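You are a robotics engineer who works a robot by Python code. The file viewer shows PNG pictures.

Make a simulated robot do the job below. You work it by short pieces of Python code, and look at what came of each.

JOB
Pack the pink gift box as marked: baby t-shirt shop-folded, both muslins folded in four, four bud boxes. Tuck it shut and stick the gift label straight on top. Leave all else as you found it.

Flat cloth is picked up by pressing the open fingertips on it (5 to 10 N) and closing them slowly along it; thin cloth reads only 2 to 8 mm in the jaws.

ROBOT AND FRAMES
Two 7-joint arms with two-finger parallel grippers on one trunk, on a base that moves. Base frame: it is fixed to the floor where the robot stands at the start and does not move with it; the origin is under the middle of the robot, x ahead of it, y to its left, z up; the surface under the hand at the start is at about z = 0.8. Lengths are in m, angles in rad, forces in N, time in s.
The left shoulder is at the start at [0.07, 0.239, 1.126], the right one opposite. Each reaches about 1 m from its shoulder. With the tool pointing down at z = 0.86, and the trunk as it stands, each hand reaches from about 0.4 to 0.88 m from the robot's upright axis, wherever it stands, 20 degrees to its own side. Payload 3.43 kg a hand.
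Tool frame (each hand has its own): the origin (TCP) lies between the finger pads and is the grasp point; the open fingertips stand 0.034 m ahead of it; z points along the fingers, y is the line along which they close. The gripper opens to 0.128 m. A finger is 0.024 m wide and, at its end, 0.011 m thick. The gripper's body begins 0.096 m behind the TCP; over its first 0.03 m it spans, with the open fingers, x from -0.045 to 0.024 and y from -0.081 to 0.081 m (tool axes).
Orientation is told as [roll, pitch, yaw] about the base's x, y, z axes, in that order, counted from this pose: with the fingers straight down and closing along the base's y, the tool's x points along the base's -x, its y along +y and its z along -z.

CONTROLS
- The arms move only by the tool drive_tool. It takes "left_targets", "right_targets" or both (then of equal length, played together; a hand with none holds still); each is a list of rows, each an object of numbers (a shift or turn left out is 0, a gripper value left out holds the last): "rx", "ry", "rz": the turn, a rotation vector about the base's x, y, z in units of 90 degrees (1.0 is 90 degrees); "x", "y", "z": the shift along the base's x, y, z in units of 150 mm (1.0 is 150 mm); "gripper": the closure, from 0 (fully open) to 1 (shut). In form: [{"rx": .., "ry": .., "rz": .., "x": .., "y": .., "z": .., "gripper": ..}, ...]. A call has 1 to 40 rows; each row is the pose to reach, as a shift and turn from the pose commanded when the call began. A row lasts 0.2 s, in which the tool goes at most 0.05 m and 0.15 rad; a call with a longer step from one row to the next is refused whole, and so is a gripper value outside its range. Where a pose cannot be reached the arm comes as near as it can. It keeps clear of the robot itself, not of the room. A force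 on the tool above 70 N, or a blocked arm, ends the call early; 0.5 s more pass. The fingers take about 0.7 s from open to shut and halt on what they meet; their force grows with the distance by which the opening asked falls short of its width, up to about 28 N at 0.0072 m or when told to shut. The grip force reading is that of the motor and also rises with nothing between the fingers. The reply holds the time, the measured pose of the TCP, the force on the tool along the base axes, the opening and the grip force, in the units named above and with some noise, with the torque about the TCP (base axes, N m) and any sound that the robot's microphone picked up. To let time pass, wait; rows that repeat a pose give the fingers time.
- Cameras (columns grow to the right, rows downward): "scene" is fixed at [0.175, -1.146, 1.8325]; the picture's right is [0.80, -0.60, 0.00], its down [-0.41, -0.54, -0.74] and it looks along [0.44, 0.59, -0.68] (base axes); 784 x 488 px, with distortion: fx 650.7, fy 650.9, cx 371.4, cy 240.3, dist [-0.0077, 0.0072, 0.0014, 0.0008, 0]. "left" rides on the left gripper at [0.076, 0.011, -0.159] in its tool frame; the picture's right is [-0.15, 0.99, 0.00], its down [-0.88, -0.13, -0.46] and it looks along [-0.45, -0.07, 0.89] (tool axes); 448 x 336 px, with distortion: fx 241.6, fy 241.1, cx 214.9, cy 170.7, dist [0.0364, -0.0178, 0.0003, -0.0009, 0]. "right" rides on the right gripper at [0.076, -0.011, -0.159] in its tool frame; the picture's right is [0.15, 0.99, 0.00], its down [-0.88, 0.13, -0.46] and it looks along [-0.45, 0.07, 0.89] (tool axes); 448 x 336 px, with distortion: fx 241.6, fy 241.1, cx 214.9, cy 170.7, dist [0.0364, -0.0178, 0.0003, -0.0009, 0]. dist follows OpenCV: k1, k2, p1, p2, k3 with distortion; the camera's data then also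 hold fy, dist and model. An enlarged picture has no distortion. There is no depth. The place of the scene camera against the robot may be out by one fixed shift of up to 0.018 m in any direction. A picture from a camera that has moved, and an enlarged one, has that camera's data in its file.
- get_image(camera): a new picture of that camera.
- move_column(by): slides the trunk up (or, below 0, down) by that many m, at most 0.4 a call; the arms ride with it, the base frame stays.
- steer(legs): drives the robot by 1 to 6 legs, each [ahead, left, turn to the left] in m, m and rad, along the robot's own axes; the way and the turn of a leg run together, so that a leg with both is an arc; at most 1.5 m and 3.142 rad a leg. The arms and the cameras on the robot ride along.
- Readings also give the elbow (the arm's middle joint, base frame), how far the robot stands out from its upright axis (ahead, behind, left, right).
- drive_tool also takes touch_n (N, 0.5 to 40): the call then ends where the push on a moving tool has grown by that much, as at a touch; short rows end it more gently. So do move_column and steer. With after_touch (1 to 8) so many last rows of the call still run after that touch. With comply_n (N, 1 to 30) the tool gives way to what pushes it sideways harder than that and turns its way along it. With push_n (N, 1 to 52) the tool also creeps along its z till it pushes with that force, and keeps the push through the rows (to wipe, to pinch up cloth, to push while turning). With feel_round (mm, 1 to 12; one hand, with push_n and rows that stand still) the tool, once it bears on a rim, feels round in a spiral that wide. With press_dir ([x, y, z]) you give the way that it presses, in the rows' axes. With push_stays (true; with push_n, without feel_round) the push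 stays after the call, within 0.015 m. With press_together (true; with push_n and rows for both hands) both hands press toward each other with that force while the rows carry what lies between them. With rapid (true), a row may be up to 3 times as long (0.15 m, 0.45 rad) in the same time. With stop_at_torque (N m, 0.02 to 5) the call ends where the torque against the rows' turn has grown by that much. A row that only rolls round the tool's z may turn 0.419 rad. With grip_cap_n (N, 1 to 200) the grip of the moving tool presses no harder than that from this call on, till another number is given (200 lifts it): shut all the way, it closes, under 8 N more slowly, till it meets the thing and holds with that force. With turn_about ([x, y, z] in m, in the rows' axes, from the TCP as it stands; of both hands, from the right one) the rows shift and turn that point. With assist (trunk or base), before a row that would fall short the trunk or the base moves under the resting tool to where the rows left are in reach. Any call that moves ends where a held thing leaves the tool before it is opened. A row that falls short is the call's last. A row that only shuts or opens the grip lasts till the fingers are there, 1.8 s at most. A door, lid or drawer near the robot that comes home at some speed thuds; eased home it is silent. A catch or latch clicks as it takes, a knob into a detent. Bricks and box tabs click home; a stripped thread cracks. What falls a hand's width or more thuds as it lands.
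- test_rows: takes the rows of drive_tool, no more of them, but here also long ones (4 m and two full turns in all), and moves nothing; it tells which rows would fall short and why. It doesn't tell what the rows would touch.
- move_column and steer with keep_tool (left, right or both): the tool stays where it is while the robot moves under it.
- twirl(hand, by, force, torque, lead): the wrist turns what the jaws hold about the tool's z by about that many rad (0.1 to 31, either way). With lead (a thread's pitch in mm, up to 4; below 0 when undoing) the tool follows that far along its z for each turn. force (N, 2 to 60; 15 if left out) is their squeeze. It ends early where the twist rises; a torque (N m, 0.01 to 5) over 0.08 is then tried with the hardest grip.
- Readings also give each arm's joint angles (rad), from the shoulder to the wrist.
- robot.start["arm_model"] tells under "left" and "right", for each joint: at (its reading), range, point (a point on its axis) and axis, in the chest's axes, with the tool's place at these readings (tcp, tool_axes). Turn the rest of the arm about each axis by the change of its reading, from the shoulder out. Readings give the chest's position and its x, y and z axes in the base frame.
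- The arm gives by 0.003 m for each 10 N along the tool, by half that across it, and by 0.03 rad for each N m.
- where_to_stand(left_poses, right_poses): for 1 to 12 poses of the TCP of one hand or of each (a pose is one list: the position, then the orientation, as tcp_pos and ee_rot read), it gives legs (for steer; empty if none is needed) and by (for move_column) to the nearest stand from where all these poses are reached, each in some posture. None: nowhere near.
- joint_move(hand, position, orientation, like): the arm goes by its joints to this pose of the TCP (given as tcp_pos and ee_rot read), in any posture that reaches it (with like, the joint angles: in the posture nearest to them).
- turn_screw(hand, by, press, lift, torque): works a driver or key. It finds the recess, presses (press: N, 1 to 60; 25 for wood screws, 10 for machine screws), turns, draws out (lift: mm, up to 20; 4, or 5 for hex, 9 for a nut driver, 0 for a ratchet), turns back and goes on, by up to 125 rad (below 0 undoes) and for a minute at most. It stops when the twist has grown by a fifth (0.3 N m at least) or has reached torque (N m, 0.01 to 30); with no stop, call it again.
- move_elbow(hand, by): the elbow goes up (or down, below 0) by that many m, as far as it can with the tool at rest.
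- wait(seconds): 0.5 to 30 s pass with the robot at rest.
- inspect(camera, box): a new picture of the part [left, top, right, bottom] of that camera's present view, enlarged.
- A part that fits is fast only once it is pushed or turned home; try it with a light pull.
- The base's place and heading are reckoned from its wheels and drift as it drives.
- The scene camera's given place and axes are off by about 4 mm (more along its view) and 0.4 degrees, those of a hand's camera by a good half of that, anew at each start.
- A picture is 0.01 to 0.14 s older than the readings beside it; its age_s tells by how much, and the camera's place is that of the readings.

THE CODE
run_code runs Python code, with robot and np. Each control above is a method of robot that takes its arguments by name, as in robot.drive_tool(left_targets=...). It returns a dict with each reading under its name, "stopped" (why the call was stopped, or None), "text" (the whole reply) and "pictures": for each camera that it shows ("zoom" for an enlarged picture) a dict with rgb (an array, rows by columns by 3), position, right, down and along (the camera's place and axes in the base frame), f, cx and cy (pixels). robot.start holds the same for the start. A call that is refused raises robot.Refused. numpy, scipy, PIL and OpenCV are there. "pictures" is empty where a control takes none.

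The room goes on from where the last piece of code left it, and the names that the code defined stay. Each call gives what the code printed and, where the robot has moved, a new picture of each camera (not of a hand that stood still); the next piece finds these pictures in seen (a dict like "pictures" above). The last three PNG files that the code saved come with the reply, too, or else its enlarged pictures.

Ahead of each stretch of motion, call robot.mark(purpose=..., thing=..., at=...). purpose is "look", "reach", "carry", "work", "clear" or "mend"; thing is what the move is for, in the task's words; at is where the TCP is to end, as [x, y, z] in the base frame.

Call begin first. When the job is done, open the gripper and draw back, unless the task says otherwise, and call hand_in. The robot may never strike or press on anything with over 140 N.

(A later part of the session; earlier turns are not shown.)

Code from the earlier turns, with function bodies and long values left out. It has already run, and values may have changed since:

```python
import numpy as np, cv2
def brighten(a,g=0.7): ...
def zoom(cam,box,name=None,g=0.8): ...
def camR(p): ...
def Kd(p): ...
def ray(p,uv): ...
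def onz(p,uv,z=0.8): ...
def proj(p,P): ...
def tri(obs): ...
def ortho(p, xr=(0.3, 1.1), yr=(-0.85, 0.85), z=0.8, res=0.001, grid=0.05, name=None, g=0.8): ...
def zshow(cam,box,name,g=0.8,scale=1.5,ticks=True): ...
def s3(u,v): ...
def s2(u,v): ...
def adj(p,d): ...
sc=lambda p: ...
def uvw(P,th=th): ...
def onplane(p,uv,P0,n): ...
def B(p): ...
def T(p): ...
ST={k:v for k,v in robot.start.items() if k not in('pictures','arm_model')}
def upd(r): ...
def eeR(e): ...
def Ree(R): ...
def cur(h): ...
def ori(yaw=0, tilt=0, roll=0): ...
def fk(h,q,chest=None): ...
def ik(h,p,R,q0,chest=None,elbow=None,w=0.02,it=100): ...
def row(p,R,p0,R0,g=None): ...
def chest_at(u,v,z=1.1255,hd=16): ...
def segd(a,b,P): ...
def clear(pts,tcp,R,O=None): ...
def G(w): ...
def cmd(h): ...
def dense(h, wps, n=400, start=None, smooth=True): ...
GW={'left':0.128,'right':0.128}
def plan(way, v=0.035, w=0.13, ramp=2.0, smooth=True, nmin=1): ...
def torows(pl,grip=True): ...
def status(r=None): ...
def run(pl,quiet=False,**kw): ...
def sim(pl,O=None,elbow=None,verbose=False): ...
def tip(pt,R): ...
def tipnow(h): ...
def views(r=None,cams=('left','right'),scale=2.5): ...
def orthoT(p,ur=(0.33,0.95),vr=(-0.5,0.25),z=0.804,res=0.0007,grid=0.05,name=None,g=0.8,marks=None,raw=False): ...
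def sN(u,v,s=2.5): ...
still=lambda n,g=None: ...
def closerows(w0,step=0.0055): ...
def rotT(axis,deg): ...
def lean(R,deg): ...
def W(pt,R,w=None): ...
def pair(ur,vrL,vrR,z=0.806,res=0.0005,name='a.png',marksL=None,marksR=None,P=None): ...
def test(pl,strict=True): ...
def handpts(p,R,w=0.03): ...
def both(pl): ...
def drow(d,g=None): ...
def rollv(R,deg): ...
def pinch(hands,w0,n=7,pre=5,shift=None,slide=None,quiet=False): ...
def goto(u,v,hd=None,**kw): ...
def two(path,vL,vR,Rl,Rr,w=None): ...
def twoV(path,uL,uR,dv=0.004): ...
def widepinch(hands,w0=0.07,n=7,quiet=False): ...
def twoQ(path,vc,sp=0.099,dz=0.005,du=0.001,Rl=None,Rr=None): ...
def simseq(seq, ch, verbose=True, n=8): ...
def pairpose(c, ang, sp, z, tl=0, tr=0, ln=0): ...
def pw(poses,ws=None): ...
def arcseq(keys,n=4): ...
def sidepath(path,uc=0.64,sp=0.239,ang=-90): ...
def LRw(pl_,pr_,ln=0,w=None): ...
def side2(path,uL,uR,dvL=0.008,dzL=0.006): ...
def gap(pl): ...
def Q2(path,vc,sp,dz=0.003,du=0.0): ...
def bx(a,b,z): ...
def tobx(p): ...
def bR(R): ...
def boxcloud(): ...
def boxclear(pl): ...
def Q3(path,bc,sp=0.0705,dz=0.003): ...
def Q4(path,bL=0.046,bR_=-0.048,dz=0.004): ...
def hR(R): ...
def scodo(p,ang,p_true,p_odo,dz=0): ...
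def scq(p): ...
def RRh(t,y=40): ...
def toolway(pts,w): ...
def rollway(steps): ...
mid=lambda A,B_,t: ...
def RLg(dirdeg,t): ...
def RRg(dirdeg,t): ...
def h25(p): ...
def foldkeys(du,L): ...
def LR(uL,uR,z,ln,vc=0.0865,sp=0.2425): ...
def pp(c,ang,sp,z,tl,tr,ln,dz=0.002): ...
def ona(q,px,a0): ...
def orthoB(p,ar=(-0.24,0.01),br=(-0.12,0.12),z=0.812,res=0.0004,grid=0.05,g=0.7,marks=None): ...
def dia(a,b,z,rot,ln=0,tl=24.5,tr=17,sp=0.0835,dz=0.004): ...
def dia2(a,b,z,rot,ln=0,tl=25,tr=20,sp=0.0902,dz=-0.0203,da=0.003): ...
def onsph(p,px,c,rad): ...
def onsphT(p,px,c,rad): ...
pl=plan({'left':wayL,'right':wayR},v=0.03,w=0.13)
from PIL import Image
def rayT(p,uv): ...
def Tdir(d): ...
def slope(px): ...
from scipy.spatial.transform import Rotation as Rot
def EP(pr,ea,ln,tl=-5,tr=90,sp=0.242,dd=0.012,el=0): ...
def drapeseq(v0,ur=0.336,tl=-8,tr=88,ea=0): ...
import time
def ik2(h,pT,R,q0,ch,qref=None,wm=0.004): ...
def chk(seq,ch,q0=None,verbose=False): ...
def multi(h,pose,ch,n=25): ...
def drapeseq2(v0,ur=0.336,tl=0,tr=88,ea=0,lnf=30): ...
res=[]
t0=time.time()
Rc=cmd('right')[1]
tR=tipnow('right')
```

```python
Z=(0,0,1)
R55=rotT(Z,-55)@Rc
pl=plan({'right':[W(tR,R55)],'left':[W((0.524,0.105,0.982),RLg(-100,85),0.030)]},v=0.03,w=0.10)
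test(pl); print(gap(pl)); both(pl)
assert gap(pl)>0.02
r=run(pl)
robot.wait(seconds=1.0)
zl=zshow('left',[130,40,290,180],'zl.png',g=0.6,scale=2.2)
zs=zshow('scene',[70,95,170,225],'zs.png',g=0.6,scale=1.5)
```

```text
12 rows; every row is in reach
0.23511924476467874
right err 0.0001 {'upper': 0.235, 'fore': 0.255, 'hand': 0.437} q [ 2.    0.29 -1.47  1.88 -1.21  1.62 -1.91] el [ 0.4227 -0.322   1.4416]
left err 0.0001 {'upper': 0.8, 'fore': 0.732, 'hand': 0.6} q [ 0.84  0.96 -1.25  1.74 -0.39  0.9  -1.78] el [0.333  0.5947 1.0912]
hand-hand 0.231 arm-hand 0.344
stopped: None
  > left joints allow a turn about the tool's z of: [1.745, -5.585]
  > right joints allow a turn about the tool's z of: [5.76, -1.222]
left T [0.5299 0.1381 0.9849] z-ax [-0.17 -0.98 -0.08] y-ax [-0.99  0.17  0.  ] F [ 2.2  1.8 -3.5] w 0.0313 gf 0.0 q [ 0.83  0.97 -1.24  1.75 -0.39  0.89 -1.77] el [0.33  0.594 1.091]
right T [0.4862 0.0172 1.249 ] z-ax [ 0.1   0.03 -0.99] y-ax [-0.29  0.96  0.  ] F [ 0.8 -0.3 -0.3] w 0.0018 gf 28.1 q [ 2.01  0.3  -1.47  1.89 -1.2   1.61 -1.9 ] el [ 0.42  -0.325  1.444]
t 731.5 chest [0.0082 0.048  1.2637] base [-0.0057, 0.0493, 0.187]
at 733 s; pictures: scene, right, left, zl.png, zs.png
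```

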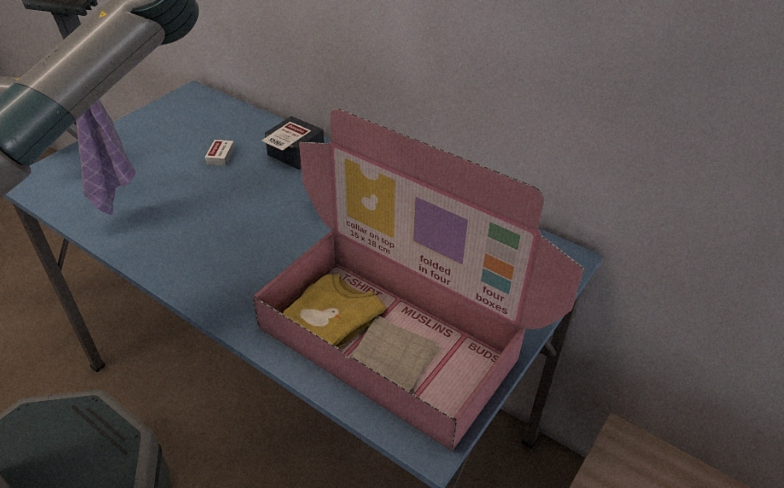

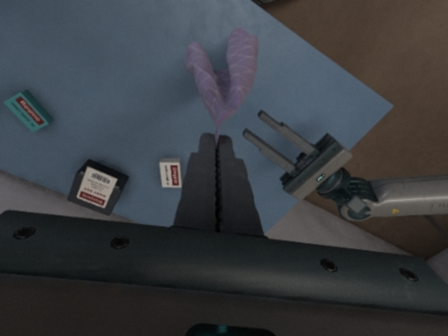

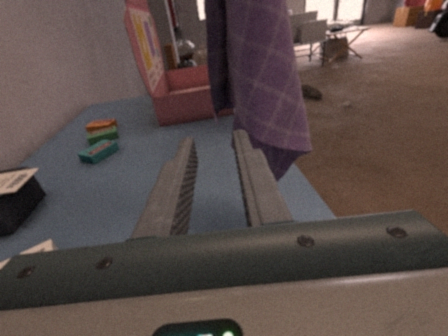

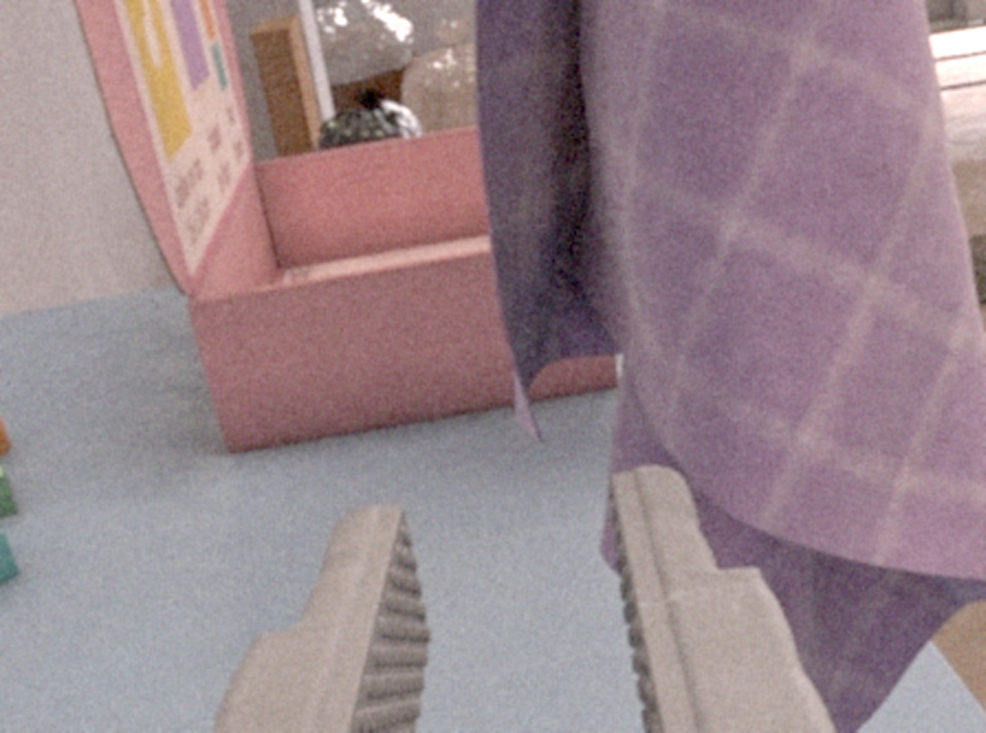

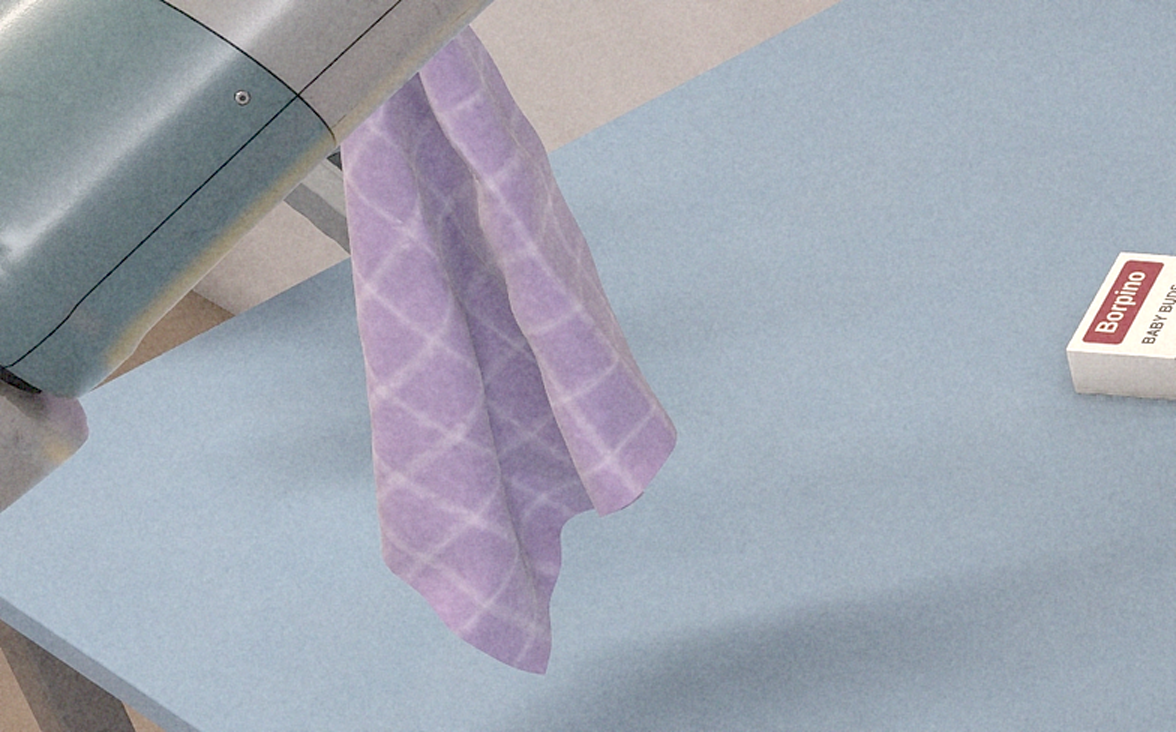

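```python
def rz(p,c,deg):
    a=np.radians(deg); p=np.array(p,float); d=p[:2]-c[:2]
    return np.r_[c[:2]+np.array([np.cos(a)*d[0]-np.sin(a)*d[1],np.sin(a)*d[0]+np.cos(a)*d[1]]),p[2]]
def cross2(a0,a1,b0,b1):
    da=(a1-a0)/np.linalg.norm(a1-a0); db=(b1-b0)/np.linalg.norm(b1-b0)
    s=np.linalg.lstsq(np.c_[da,-db],b0-a0,rcond=None)[0]
    return a0+s[0]*da,b0+s[1]*db
C0_=np.array([0.5471,0.3049,1.0758])
a0=rz(C0_,tR,-55); a1=rz((0.503,0.028,0.963),tR,-55)
C=T(zl['position'])
print(cross2(a0,a1,C,C+slope((540,442))))
# far bend bottom
a1=rz((0.536,0.025,0.979),tR,-55)
for px in [(515,380),(530,375),(560,358)]: print(px,cross2(a0,a1,C,C+slope(px)))
for px in [(540,442),(490,240),(476,0),(620,355),(585,200)]: print(px,[np.round(C+d*slope(px),3) for d in (0.28,0.30,0.32)])
print(tipnow('left'))
```

```text
(array([0.5046, 0.0132, 0.963 ]), array([0.5039, 0.0123, 0.9657]))
(515, 380) (array([ 0.5016, -0.0281,  0.9709]), array([ 0.5022, -0.0273,  0.9682]))
(530, 375) (array([ 0.4973, -0.0308,  0.9692]), array([ 0.4976, -0.0304,  0.9676]))
(560, 358) (array([ 0.4886, -0.0364,  0.9656]), array([ 0.488 , -0.0372,  0.9683]))
(540, 442) [array([0.504, 0.013, 0.966]), array([ 0.501, -0.007,  0.958]), array([ 0.498, -0.026,  0.951])]
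(490, 240) [array([0.509, 0.013, 1.013]), array([ 0.506, -0.007,  1.008]), array([ 0.503, -0.027,  1.004])]
(476, 0) [array([0.504, 0.013, 1.058]), array([ 0.501, -0.007,  1.056]), array([ 0.498, -0.026,  1.055])]
(620, 355) [array([0.484, 0.017, 0.984]), array([ 0.48 , -0.002,  0.977]), array([ 0.475, -0.022,  0.971])]
(585, 200) [array([0.488, 0.016, 1.018]), array([ 0.484, -0.003,  1.014]), array([ 0.48 , -0.023,  1.01 ])]
[0.5241 0.1047 0.9821]
at 733 s; pictures: none, as the robot has not moved
```

```python
RLc=RLg(-103,87); dL=np.array([np.cos(np.radians(-103)),np.sin(np.radians(-103)),0])
Cn=np.array([0.5055,0.013,0.977])
robot.mark(purpose='mend',thing='purple muslin',at=[float(x) for x in B(Cn-0.012*dL)])
pl=plan({'left':[W(Cn-0.012*dL,RLc,0.022)]},v=0.025,w=0.10)
test(pl); r=run(pl)
zl=zshow('left',[150,60,280,180],'zl.png',g=0.55,scale=2.2)
print(tipnow('left'), proj(zl,B((0.504,0.013,0.965))), proj(zl,B(tipnow('left'))))
```

```text
6 rows; every row is in reach
stopped: None
  > left joints allow a turn about the tool's z of: [1.745, -5.76]
left T [0.5154 0.0575 0.9789] z-ax [-0.23 -0.97 -0.05] y-ax [-0.97  0.23  0.  ] F [ 2.1  1.6 -3.6] w 0.0244 gf 0.0 q [ 0.85  0.82 -1.28  1.76 -0.43  0.8  -1.75] el [0.363 0.548 1.064]
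right T [0.4861 0.0173 1.249 ] z-ax [ 0.09  0.03 -1.  ] y-ax [-0.29  0.96  0.  ] F [ 0.8 -0.3 -0.1] w 0.0018 gf 27.7 q [ 2.01  0.3  -1.47  1.89 -1.2   1.61 -1.9 ] el [ 0.42  -0.325  1.444]
t 734.2 chest [0.0084 0.0476 1.2637] base [-0.0057, 0.0494, 0.187]
[0.5077 0.0244 0.9771] [511.0137 574.8267] [493.53   536.6947]
at 734 s; pictures: scene, left, zl.png
```

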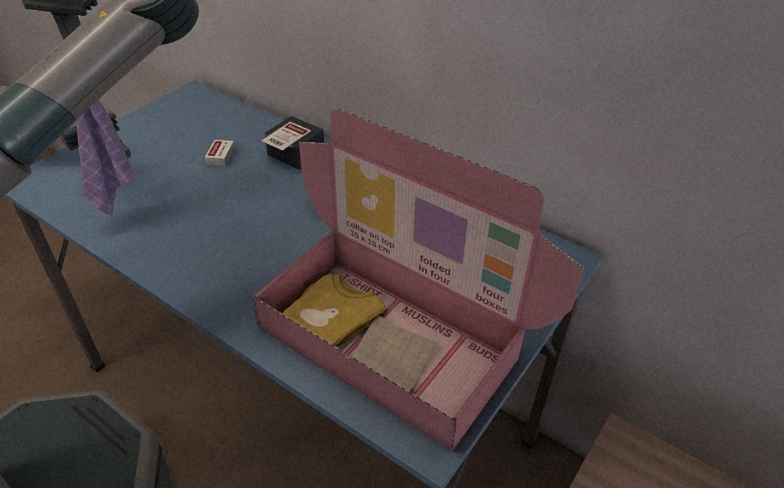

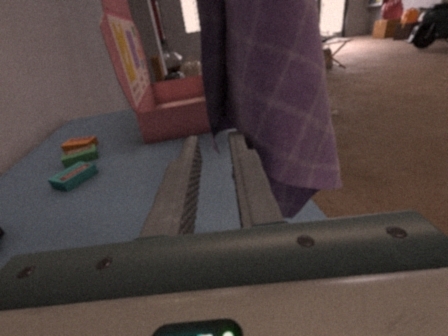

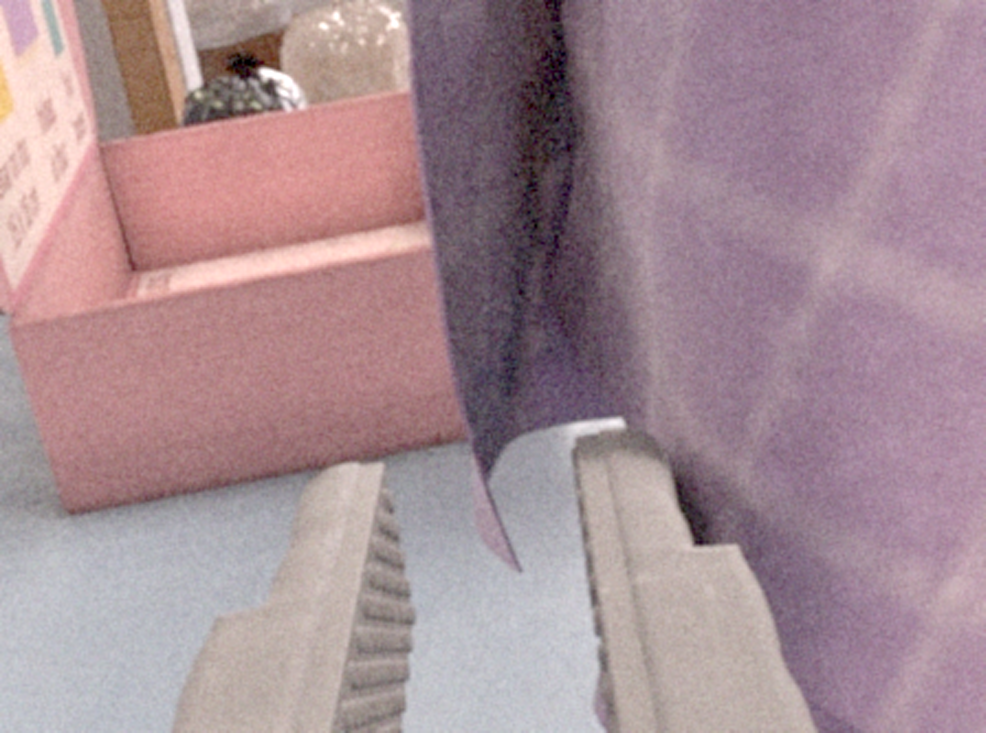

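```python
P=np.array([0.5035,-0.010,0.9765])
robot.mark(purpose='mend',thing='purple muslin',at=[float(x) for x in B(P)])
pl=plan({'left':[W(P,RLc,0.022)]},v=0.015,w=0.10)
r=run(pl,quiet=True)
r=upd(robot.drive_tool(left_targets=[{'gripper':1.0}]*2,grip_cap_n=200)); GW['left']=0.0
status(r)
zl=zshow('left',[150,60,280,180],'zl.png',g=0.55,scale=2.2)
```

```text
stopped: None
  > left joints allow a turn about the tool's z of: [1.745, -5.76]
left T [0.5113 0.0229 0.9784] z-ax [-0.22 -0.97 -0.05] y-ax [-0.97  0.23  0.  ] F [ 2.   1.6 -3.1] w 0.0018 gf 28.1 q [ 0.88  0.77 -1.32  1.77 -0.44  0.73 -1.73] el [0.377 0.528 1.058]
right T [0.486  0.0171 1.249 ] z-ax [ 0.09  0.03 -1.  ] y-ax [-0.29  0.96  0.  ] F [ 0.9 -0.4 -0.6] w 0.0018 gf 27.5 q [ 2.01  0.3  -1.47  1.89 -1.2   1.61 -1.9 ] el [ 0.42  -0.325  1.444]
t 736.5 chest [0.0083 0.0475 1.2634] base [-0.0057, 0.0493, 0.187]
at 737 s; pictures: scene, left, zl.png
```

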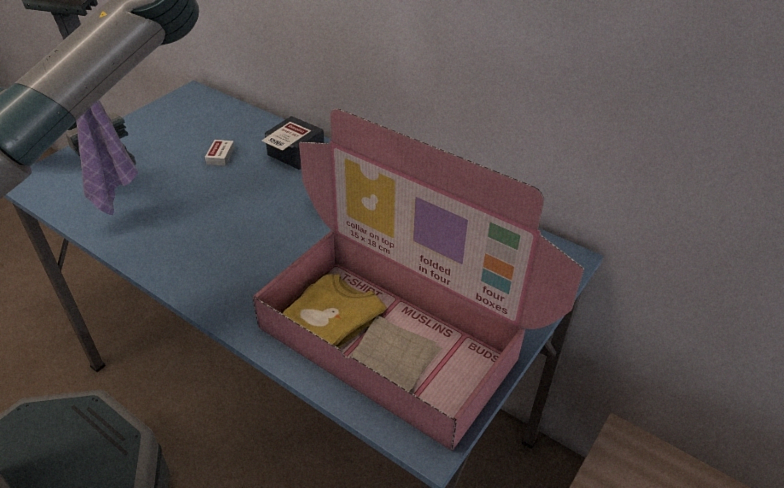

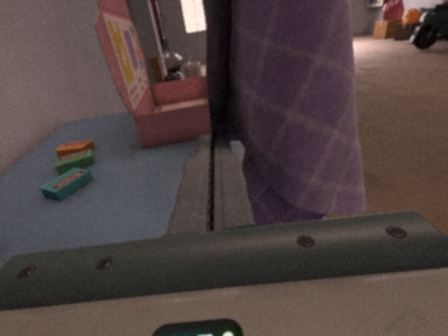

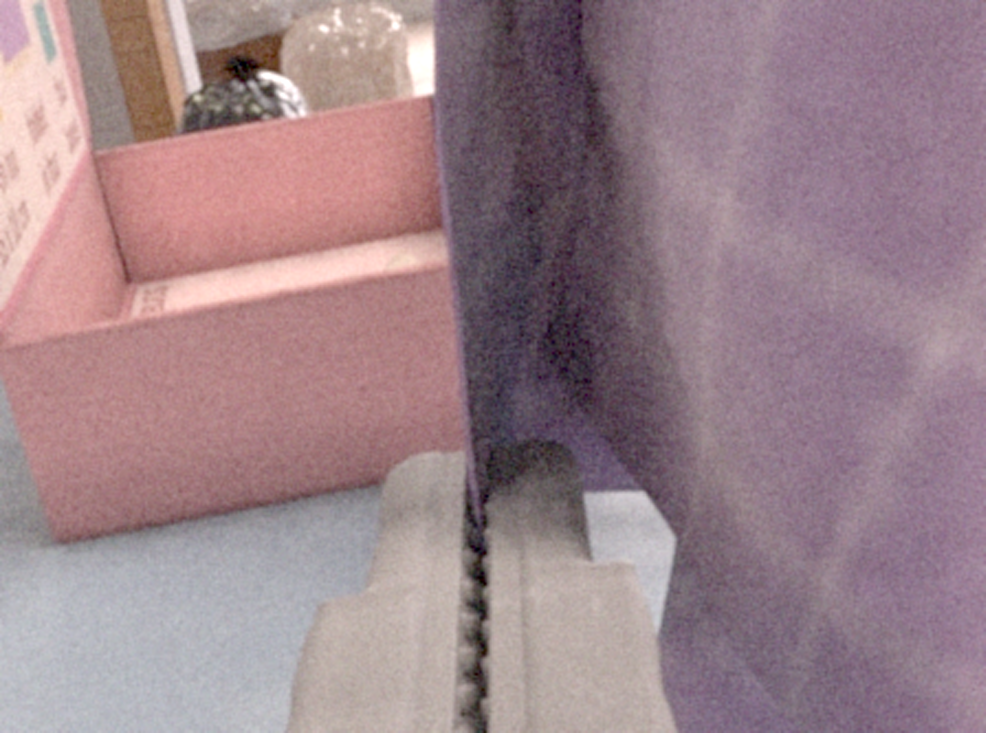

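```python
def EPt(pr,ea,ln,tl,tr,sp,dd,el,tw):
    d=EP(pr,ea,ln,tl,tr,sp,dd,el)
    e=d['left'][0]-d['right'][0]
    d['right']=(d['right'][0],rotT(e,-tw)@d['right'][1])   # about e (pointing down at first)
    return d
d0=EPt(tR,77,0,-3,95,0.238,0.02,-90,-60)
print(Rot.from_matrix(d0['right'][1].T@cmd('right')[1]).magnitude(),Rot.from_matrix(d0['left'][1].T@cmd('left')[1]).magnitude(),d0['left'][0])
K=[((0.505,0.035,1.22),78,-72,-46,0.232),((0.53,0.07,1.222),80,-52,-30,0.230),((0.56,0.125,1.205),82,-32,-15,0.232),((0.595,0.19,1.165),84,-13,-4,0.235),((0.62,0.24,1.13),85,0,0,0.238)]
P_=[EPt(p,ea,0,-3,92,sp,0.012,el,tw) for p,ea,el,tw,sp in K]
pl=plan({h:[W(*d[h]) for d in P_] for h in ('left','right')},v=0.035,w=0.11)
test(pl,strict=False); print(gap(pl)); both(pl)
print(len(pl['left']))
print(pl['left'][0])
```

```text
0.0779661537818416 5.139668722810767e-16 [ 0.4852 -0.0005  0.9769]
20 rows; right hand would fall short: row 14, 15, 16, 17, 18, 19, 20 (row 14: joint 7 at its end (1 is at the shoulder); short by 0.005 m and 0.035 rad; another posture of the arm reaches the last pose; with assist the robot looks for a place from which the rows are in reach)
0.18657491990324185
left err 0.0 {'upper': 0.8, 'fore': 0.623, 'hand': 0.494} q [ 1.91  1.08 -1.72  1.58 -1.46  1.74 -1.07] el [0.3461 0.6224 1.334 ]
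right err 0.3019 {'upper': 0.117, 'fore': 0.134, 'hand': 0.301} q [ 0.71 -0.02 -0.6   1.59 -1.57  0.95 -2.98] el [ 0.3533 -0.1989  0.9579]
hand-hand 0.177 arm-hand 0.264
20
(array([0.4832, 0.171 , 0.9802]), array([[ 0.0042, -0.9986,  0.0534],
       [-0.075 , -0.0536, -0.9957],
       [ 0.9972,  0.0002, -0.0751]]), 0.0)
at 737 s; pictures: scene
```

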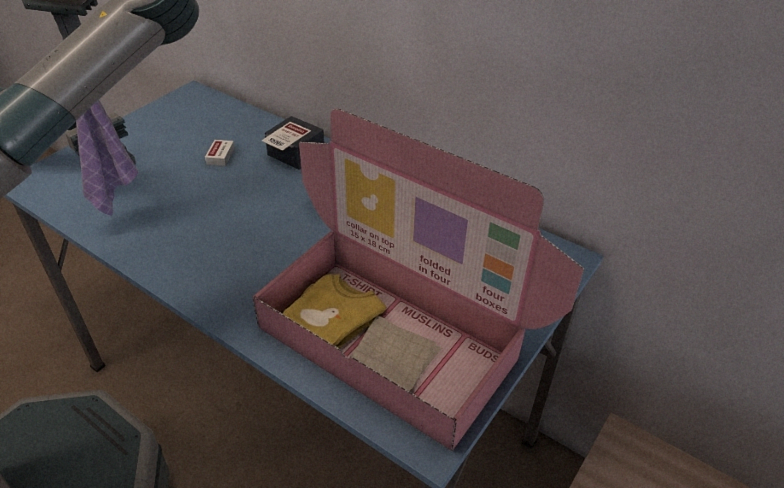

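```python
ch=(np.array(ST['chest position']),np.array(ST['chest axes']).T)
print(chk([{'right':d['right']} for d in P_],ch,verbose=True))
for twf,eaf,trf in [(-20,85,88),(-30,85,88),(-20,75,85),(-10,70,85),(0,65,85),(-15,80,80)]:
    K=[((0.505,0.035,1.22),76,-72,-56,0.232),((0.53,0.07,1.222),76,-52,-50+twf*0.1,0.230),((0.56,0.125,1.205),(76+eaf)/2,-32,-35+twf*0.3,0.232),((0.595,0.19,1.165),eaf,-13,-15+twf*0.7,0.235),((0.62,0.24,1.13),eaf,0,twf,0.238)]
    P_=[EPt(p,ea,0,-3,trf,sp,0.012,el,tw) for p,ea,el,tw,sp in K]
    pl=plan({h:[W(*d[h]) for d in P_] for h in ('left','right')},v=0.035,w=0.11)
    print(twf,eaf,trf); test(pl,strict=False); print(chk([{'right':d['right']} for d in P_],ch))
```

```text
right [ 1.97  0.42 -1.47  1.94 -1.23  1.36 -2.22] e 0.0000 m 0.58 el [ 0.41 -0.37  1.43]
right [ 1.7   0.51 -1.25  1.99 -1.39  1.18 -2.54] e 0.0000 m 0.46 el [ 0.42 -0.41  1.33]
right [ 1.39  0.48 -1.11  1.97 -1.53  0.93 -2.94] e 0.0001 m 0.06 el [ 0.43 -0.4   1.21]
right [ 1.78  0.38 -1.99  1.81 -2.28 -0.26 -2.3 ] e 0.0000 m 0.58 el [ 0.44 -0.36  1.34]
right [ 1.48  0.28 -1.82  1.58 -2.36 -0.4  -2.49] e 0.0000 m 0.51 el [ 0.46 -0.32  1.22]
{'right': (np.float64(0.0001), np.float64(0.06))}
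-20 85 88
19 rows; right hand would fall short: row 16, 17, 18, 19 (row 16: joint 7 at its end (1 is at the shoulder); short by 0.016 m and 0.07 rad; another posture of the arm reaches the last pose; with assist the robot looks for a place from which the rows are in reach)
{'right': (np.float64(0.004), np.float64(0.0))}
-30 85 88
18 rows; right hand would fall short: row 16, 17, 18 (row 16: joint 7 at its end (1 is at the shoulder); short by 0.02 m and 0.07 rad; another posture of the arm reaches the last pose; with assist the robot looks for a place from which the rows are in reach)
{'right': (np.float64(0.036), np.float64(0.0))}
-20 75 85
19 rows; every row is in reach
{'right': (np.float64(0.0001), np.float64(0.54))}
-10 70 85
19 rows; every row is in reach
{'right': (np.float64(0.0001), np.float64(0.44))}
0 65 85
20 rows; every row is in reach
{'right': (np.float64(0.0001), np.float64(0.25))}
-15 80 80
19 rows; right hand would fall short: row 17, 18, 19 (row 17: joint 7 at its end (1 is at the shoulder); short by 0.026 m and 0.105 rad; another posture of the arm reaches the last pose; with assist the robot looks for a place from which the rows are in reach)
{'right': (np.float64(0.0216), np.float64(0.0))}
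at 737 s; pictures: scene
```

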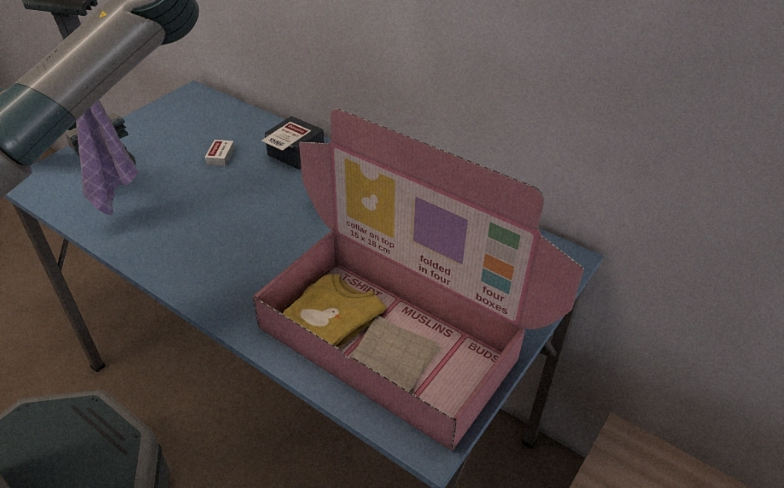

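```python
bx0,by0,bh0=ST['robot x, y, heading']; bT=T((bx0,by0,0)); bhT=np.degrees(bh0)-16
def toHere(d,ub,vb,hd):
    """pose given for a stand (ub,vb,hd in T) -> same pose relative to the present stand"""
    a=bhT-hd; out={}
    for h,(p,R) in d.items():
        q=rz(p,np.array([ub,vb,0]),a)+np.array([bT[0]-ub,bT[1]-vb,0])
        out[h]=(q,rotT(Z,a)@R)
    return out
def drape3(v0,ur=0.336,tl=-8,tr=86,lnf=28,ea=0,sp=0.241,tw=-10):
    K=[(-0.045,1.10,0),(-0.045,1.087,0),(0.015,1.052,0),(0.12,0.962,3),(0.18,0.928,3),(0.14,0.917,-8),(0.094,0.903,-lnf*0.6),(0.054,0.875,-lnf*0.9),(0.012,0.83,-lnf)]
    return [EPt((ur,v0+x,z),ea,ln,tl,tr,sp,0.012,0,tw) for x,z,ln in K]
def swing(dend,tl=-8):
    pe=dend['right'][0]; e=dend['left'][0]-pe; eaf=np.degrees(np.arctan2(e[1],e[0]))
    out=[]
    for f,z,el,tw,sp in [(0.1,1.22,-72,-56,0.232),(0.28,1.222,-52,-50,0.230),(0.53,1.205,-32,-38,0.232),(0.8,1.16,-13,-22,0.235)]:
        p=tR+(pe-tR)*f; p[2]=z
        out.append(EPt(p,76+(min(eaf,72)-76)*min(1,f*1.6),0,tl,88,sp,0.012,el,tw))
    return out
import io,contextlib
for hd,ub,dv in [(-70,0.08,0.56),(-70,0.12,0.6),(-75,0.08,0.58),(-75,0.12,0.6),(-80,0.05,0.58),(-80,0.1,0.6),(-88,0.0,0.6),(-88,0.1,0.62)]:
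    D=[toHere(d,ub,dv,hd) for d in drape3(0.0)]
    S=swing(D[0])+D
    pl=plan({h:[W(*d[h]) for d in S] for h in ('left','right')},v=0.05,w=0.14,ramp=0.5)
    print(hd,ub,dv,np.round(D[0]['right'][0],2),end=' ')
    test(pl,strict=False)
    print('     ',{h:tuple(map(float,x)) for h,x in chk(S,ch).items()})
```

```text
-70 0.08 0.56 [0.66 0.02 1.1 ] 25 rows; every row is in reach
      {'left': (0.0001, 0.3), 'right': (0.0001, 0.15)}
-70 0.12 0.6 [ 0.68 -0.03  1.1 ] 25 rows; left hand would fall short: row 25 (row 25: the arm is stretched; short by 0.008 m and 0.0 rad; the last pose is in reach with the trunk moved by -0.05 m; with assist the robot looks for a place from which the rows are in reach)
right hand would fall short: row 12, 13, 14, 15, 16, 17 (row 12: joint 7 at its end (1 is at the shoulder); short by 0.01 m and 0.052 rad; another posture of the arm reaches the last pose; with assist the robot looks for a place from which the rows are in reach)
      {'left': (0.0071, 0.16), 'right': (0.0023, 0.0)}
-75 0.08 0.58 [0.68 0.07 1.1 ] 25 rows; right hand would fall short: row 12, 13, 14, 15, 16 (row 12: joint 7 at its end (1 is at the shoulder); short by 0.004 m and 0.017 rad; another posture of the arm reaches the last pose; with assist the robot looks for a place from which the rows are in reach)
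      {'left': (0.0001, 0.31), 'right': (0.0002, 0.02)}
-75 0.12 0.6 [0.69 0.03 1.1 ] 25 rows; right hand would fall short: row 12, 13, 14, 15, 16, 17, 18 (row 12: joint 7 at its end (1 is at the shoulder); short by 0.016 m and 0.07 rad; another posture of the arm reaches the last pose; with assist the robot looks for a place from which the rows are in reach)
      {'left': (0.0001, 0.29), 'right': (0.0107, 0.0)}
-80 0.05 0.58 [0.69 0.16 1.1 ] 25 rows; right hand would fall short: row 13, 14, 15, 16 (row 13: joint 7 at its end (1 is at the shoulder); short by 0.035 m and 0.122 rad; another posture of the arm reaches the last pose; with assist the robot looks for a place from which the rows are in reach)
      {'left': (0.0, 0.33), 'right': (0.0002, 0.12)}
-80 0.1 0.6 [0.69 0.11 1.1 ] 25 rows; right hand would fall short: row 12, 13, 14, 15, 16, 17, 18 (row 12: joint 7 at its end (1 is at the shoulder); short by 0.011 m and 0.052 rad; another posture of the arm reaches the last pose; with assist the robot looks for a place from which the rows are in reach)
      {'left': (0.0001, 0.32), 'right': (0.0044, 0.0)}
-88 0.0 0.6 [0.69 0.3  1.1 ] 26 rows; every row is in reach
      {'left': (0.0001, 0.34), 'right': (0.0001, 0.27)}
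-88 0.1 0.62 [0.7 0.2 1.1] 26 rows; right hand would fall short: row 13, 14, 15, 16, 17, 18, 19, 20 (row 13: joint 7 at its end (1 is at the shoulder); short by 0.022 m and 0.087 rad; another posture of the arm reaches the last pose; with assist the robot looks for a place from which the rows are in reach)
      {'left': (0.0, 0.34), 'right': (0.0002, 0.2)}
at 737 s; pictures: scene
```

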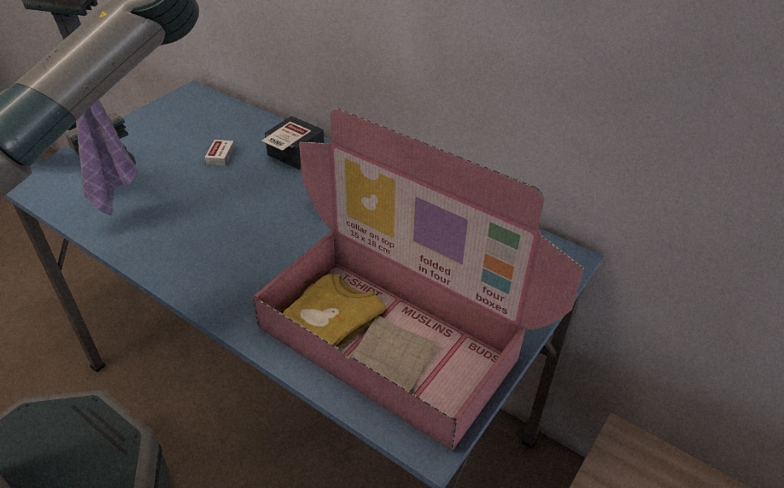

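```python
def trial(hd,ub,dv,pert=((0,0,0),),**kw):
    D0=[toHere(d,ub,dv,hd) for d in drape3(0.0,**kw)]
    res=[]
    for dh,du,dvv in pert:
        D=[toHere(d,ub+du,dv+dvv,hd+dh) for d in drape3(0.0,**kw)]
        S=swing(D0[0])+[D0[0]]+D
        pl=plan({h:[W(*d[h]) for d in S] for h in ('left','right')},v=0.05,w=0.14,ramp=0.5)
        f=io.StringIO()
        with contextlib.redirect_stdout(f): test(pl,strict=False)
        s=f.getvalue(); res.append('ok' if 'every row' in s else s[9:110].replace('\n',' '))
    return res
PT=((0,0,0),(4,0.025,0),(-4,0.025,0),(4,-0.025,0),(-4,-0.025,0))
for hd,ub,dv in [(-72,0.02,0.52),(-76,0.0,0.53),(-80,0.0,0.55),(-84,0.0,0.57),(-80,-0.02,0.53)]:
    print(hd,ub,dv); [print('   ',x) for x in trial(hd,ub,dv,PT)]
```

```text
-72 0.02 0.52
    ok
    ok
    ok
    ok
    ok
-76 0.0 0.53
    ok
    ok
    ok
    ok
    ok
-80 0.0 0.55
    ok
    ok
    ok
    ok
    ok
-84 0.0 0.57
    ok
    ok
    ok
    ok
    ok
-80 -0.02 0.53
    ok
    ok
    ok
    ok
    ok
at 737 s; pictures: scene
```

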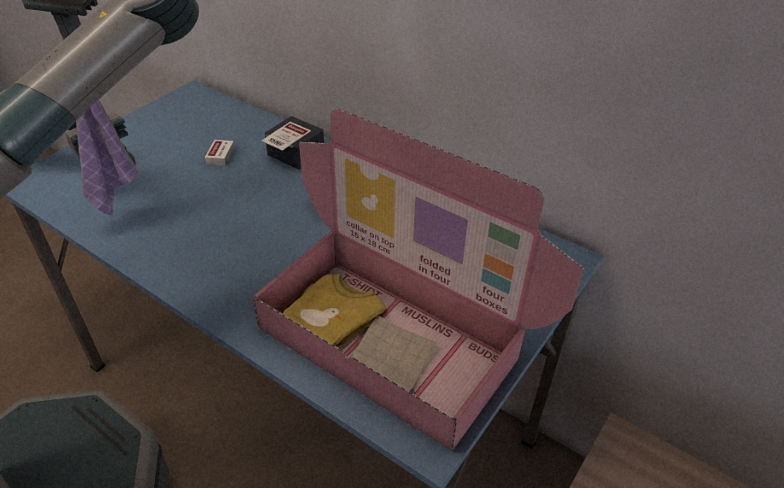

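```python
print(trial(-72,-0.01,0.50,PT))
D0=toHere(EPt((0.336,-0.045,1.115),0,0,-8,86,0.238,0.012,0,-10),-0.01,0.50,-72)
S=swing(D0)+[D0]
pl=plan({h:[W(*d[h]) for d in S] for h in ('left','right')},v=0.035,w=0.11)
test(pl); print(gap(pl)); assert gap(pl)>0.02
# tip distance along the path
dist=[np.linalg.norm((a[0]+0.034*a[1][:,2])-(b[0]+0.034*b[1][:,2])) for a,b in zip(pl['left'],pl['right'])]
print(np.round(dist,3))
robot.mark(purpose='mend',thing='purple muslin',at=[float(x) for x in B(D0['left'][0])])
r=run(pl)
print(tipnow('left'),tipnow('right'))
V=views()
```

```text
['ok', 'ok', 'ok', 'ok', 'ok']
19 rows; every row is in reach
0.1722140197853758
[0.24  0.238 0.235 0.233 0.232 0.23  0.229 0.23  0.231 0.231 0.231 0.233 0.234 0.234 0.235 0.236 0.237 0.238 0.238]
stopped: None
  > left joints allow a turn about the tool's z of: [1.571, -4.363]
  > right joints allow a turn about the tool's z of: [5.76, -1.047]
left T [0.7381 0.3654 1.1361] z-ax [ 0.05  0.13 -0.99] y-ax [-0.92  0.39  0.  ] F [-0.7 -0.1 -0.2] w 0.0018 gf 28.2 q [ 1.89  0.76 -1.82  1.37 -1.48  1.62 -1.31] el [0.437 0.52  1.36 ]
right T [0.6325 0.1195 1.1172] z-ax [ 0.39  0.92 -0.07] y-ax [-0.9   0.4   0.18] F [ 1.7  1.7 -3.1] w 0.0018 gf 28.3 q [ 1.15  0.49 -1.36  1.88 -2.28  0.2  -2.61] el [ 0.396 -0.405  1.11 ]
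t 741.9 chest [0.0091 0.0474 1.2635] base [-0.0057, 0.0493, 0.187]
[0.7399 0.3698 1.1024] [0.6458 0.1507 1.1147]
at 742 s; pictures: scene, right, left, left.png, right.png
```

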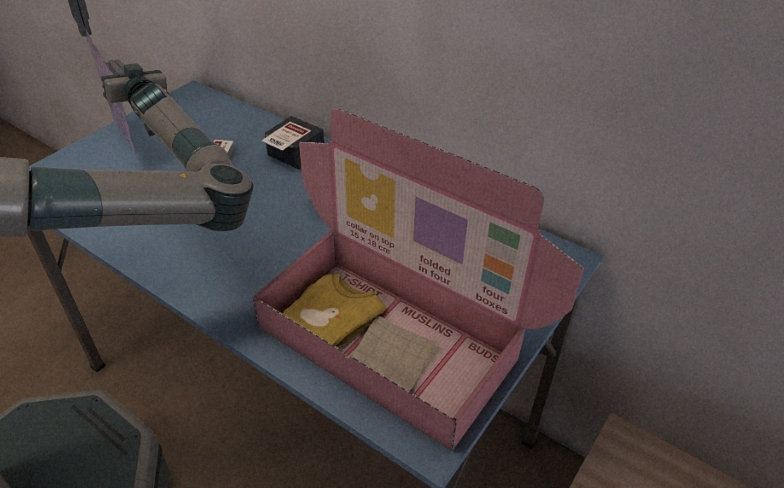

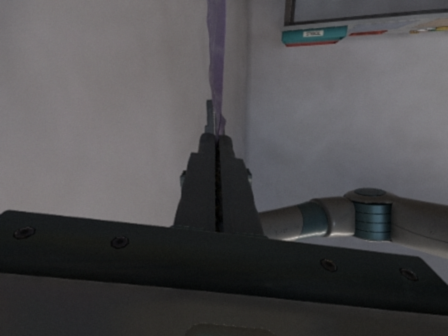

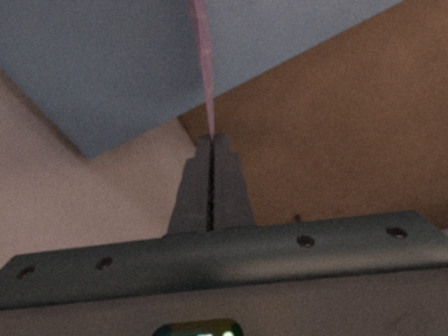

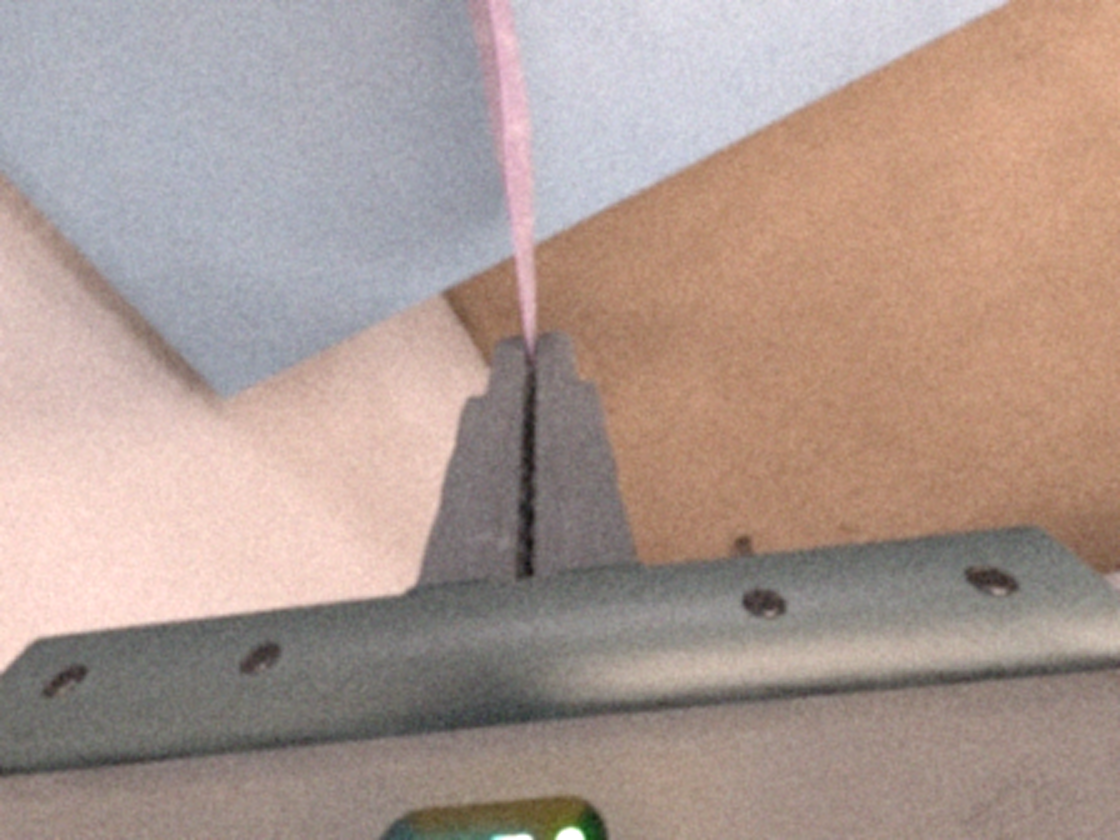

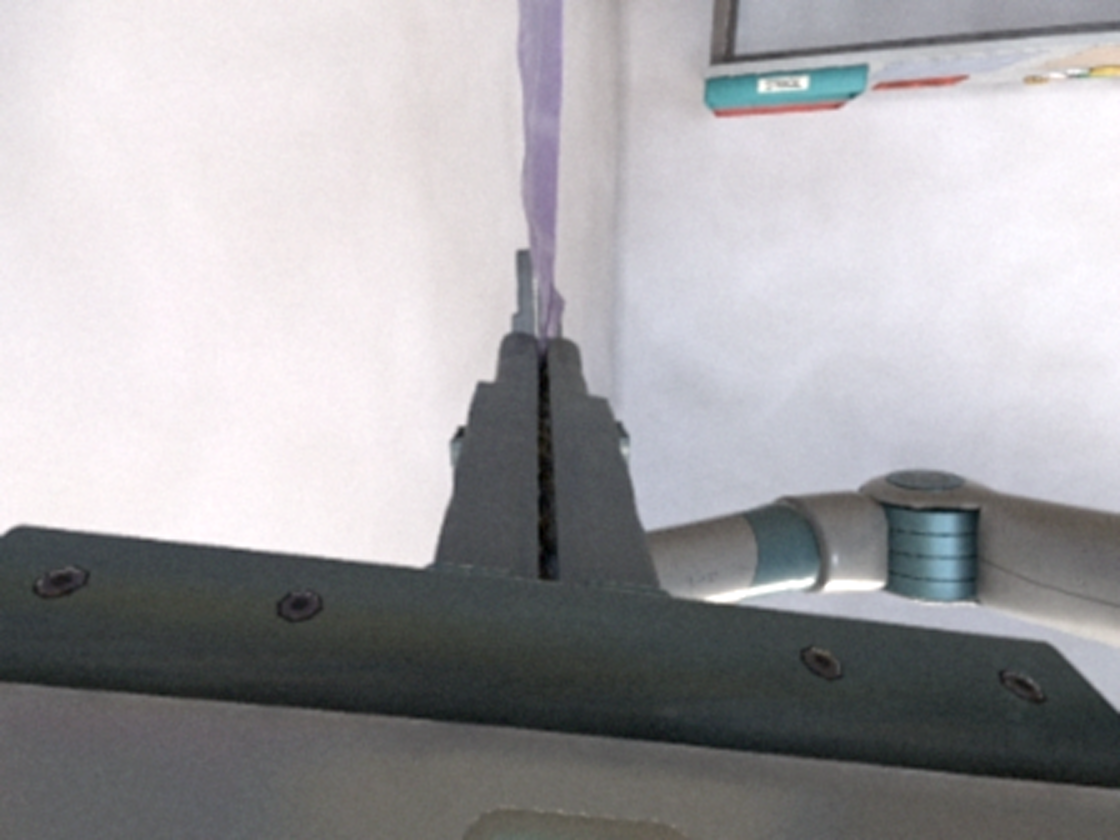

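```python
print(type(V), V.keys() if isinstance(V,dict) else '')
pr_=V['right']; pl_=V['left']
C=T(pr_['position']); d=Tdir(ray(pr_,h25((620,200)))[0]); print(C,d)
# wall in odometry: from table's back corner seen in left cam
print('table back-left corner',T(onz(pl_,h25((228,398)),0.8)),'edge',T(onz(pl_,h25((1005,0)),0.8)),'floor/wall',T(onz(pl_,h25((445,292)),0)),T(onz(pl_,h25((488,365)),0)))
print('speck',T(onz(pl_,h25((742,545)),0)))
for v in (1.0,1.5,2.0,2.5): s=(v-C[1])/d[1]; print(v,C+s*d, 'wall u',1.07+0.08*v)
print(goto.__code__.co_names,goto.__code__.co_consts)
zs=zshow('scene',[0,0,260,260],'zs.png',g=0.6,scale=1.5)
```

```text
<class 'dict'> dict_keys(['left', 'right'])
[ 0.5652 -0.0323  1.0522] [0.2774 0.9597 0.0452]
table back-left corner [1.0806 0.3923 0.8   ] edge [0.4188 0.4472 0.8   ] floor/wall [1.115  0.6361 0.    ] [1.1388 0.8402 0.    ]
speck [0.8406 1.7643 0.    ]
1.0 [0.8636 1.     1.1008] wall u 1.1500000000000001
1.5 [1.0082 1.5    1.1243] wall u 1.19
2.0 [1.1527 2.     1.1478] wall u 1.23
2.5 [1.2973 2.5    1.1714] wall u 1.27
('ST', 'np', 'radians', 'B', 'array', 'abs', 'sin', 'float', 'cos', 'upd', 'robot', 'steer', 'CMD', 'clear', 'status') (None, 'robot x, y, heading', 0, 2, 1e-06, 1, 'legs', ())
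at 743 s; pictures: zs.png
```

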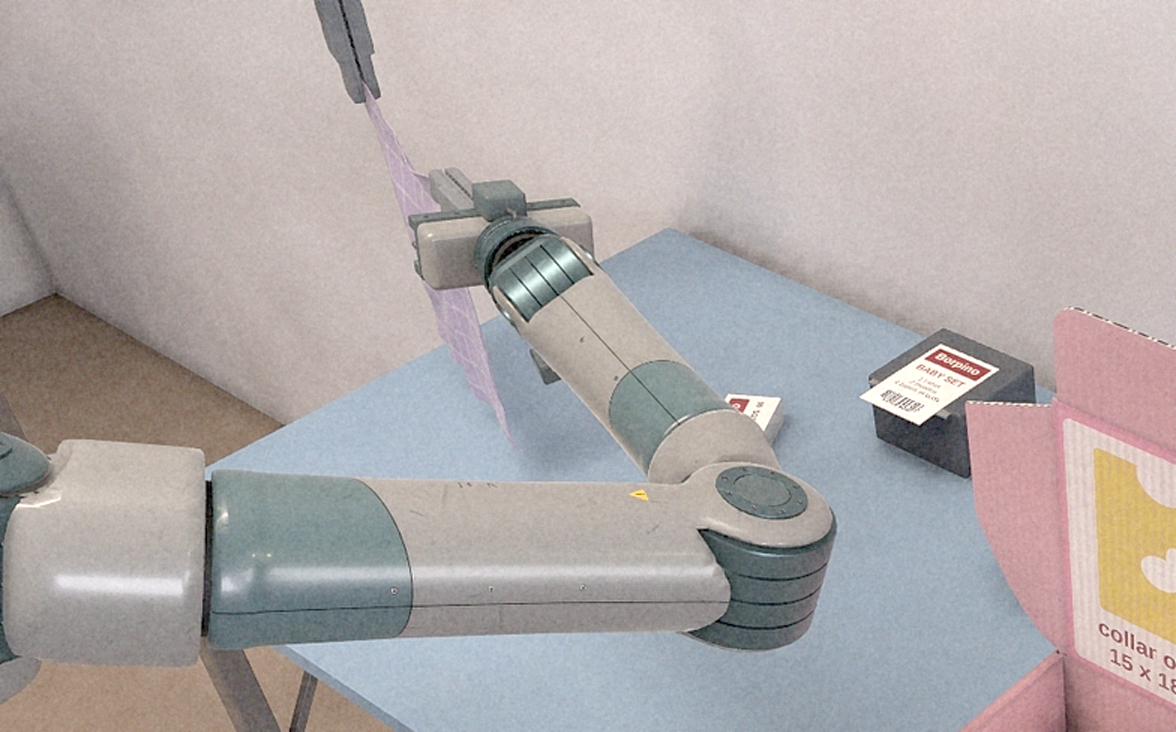

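```python
robot.mark(purpose='mend',thing='purple muslin',at=[float(x) for x in B((0.34,-0.14,1.115))])
r=goto(0.025,0.433,-60.55)
print(tipnow('left'),tipnow('right'))
V=views(cams=('left',))
ps=robot.get_image(camera='scene')['pictures']['scene']
Image.fromarray(ps['rgb']).resize((1176,732),Image.LANCZOS).save('s.png')
```

```text
stopped: None
  > cut short: leg 1
left T [ 0.5711 -0.1457  1.136 ] z-ax [ 0.14 -0.   -0.99] y-ax [0.04 1.   0.  ] F [ 0.2  0.9 -0.4] w 0.0018 gf 28.0 q [ 1.89  0.76 -1.82  1.37 -1.48  1.62 -1.31] el [0.609 0.191 1.36 ]
right T [ 0.3042 -0.1338  1.117 ] z-ax [ 1.   -0.04 -0.07] y-ax [0.05 0.98 0.17] F [ 2.5 -0.8 -3.1] w 0.0018 gf 27.7 q [ 1.15  0.49 -1.36  1.88 -2.28  0.19 -2.61] el [-0.269 -0.098  1.11 ]
t 746.2 chest [0.0157 0.4234 1.2635] base [-0.1043, 0.4196, -1.018]
[ 0.5758 -0.1457  1.1023] [ 0.3381 -0.1352  1.1146]
at 747 s; pictures: scene, right, left, left.png, s.png
```

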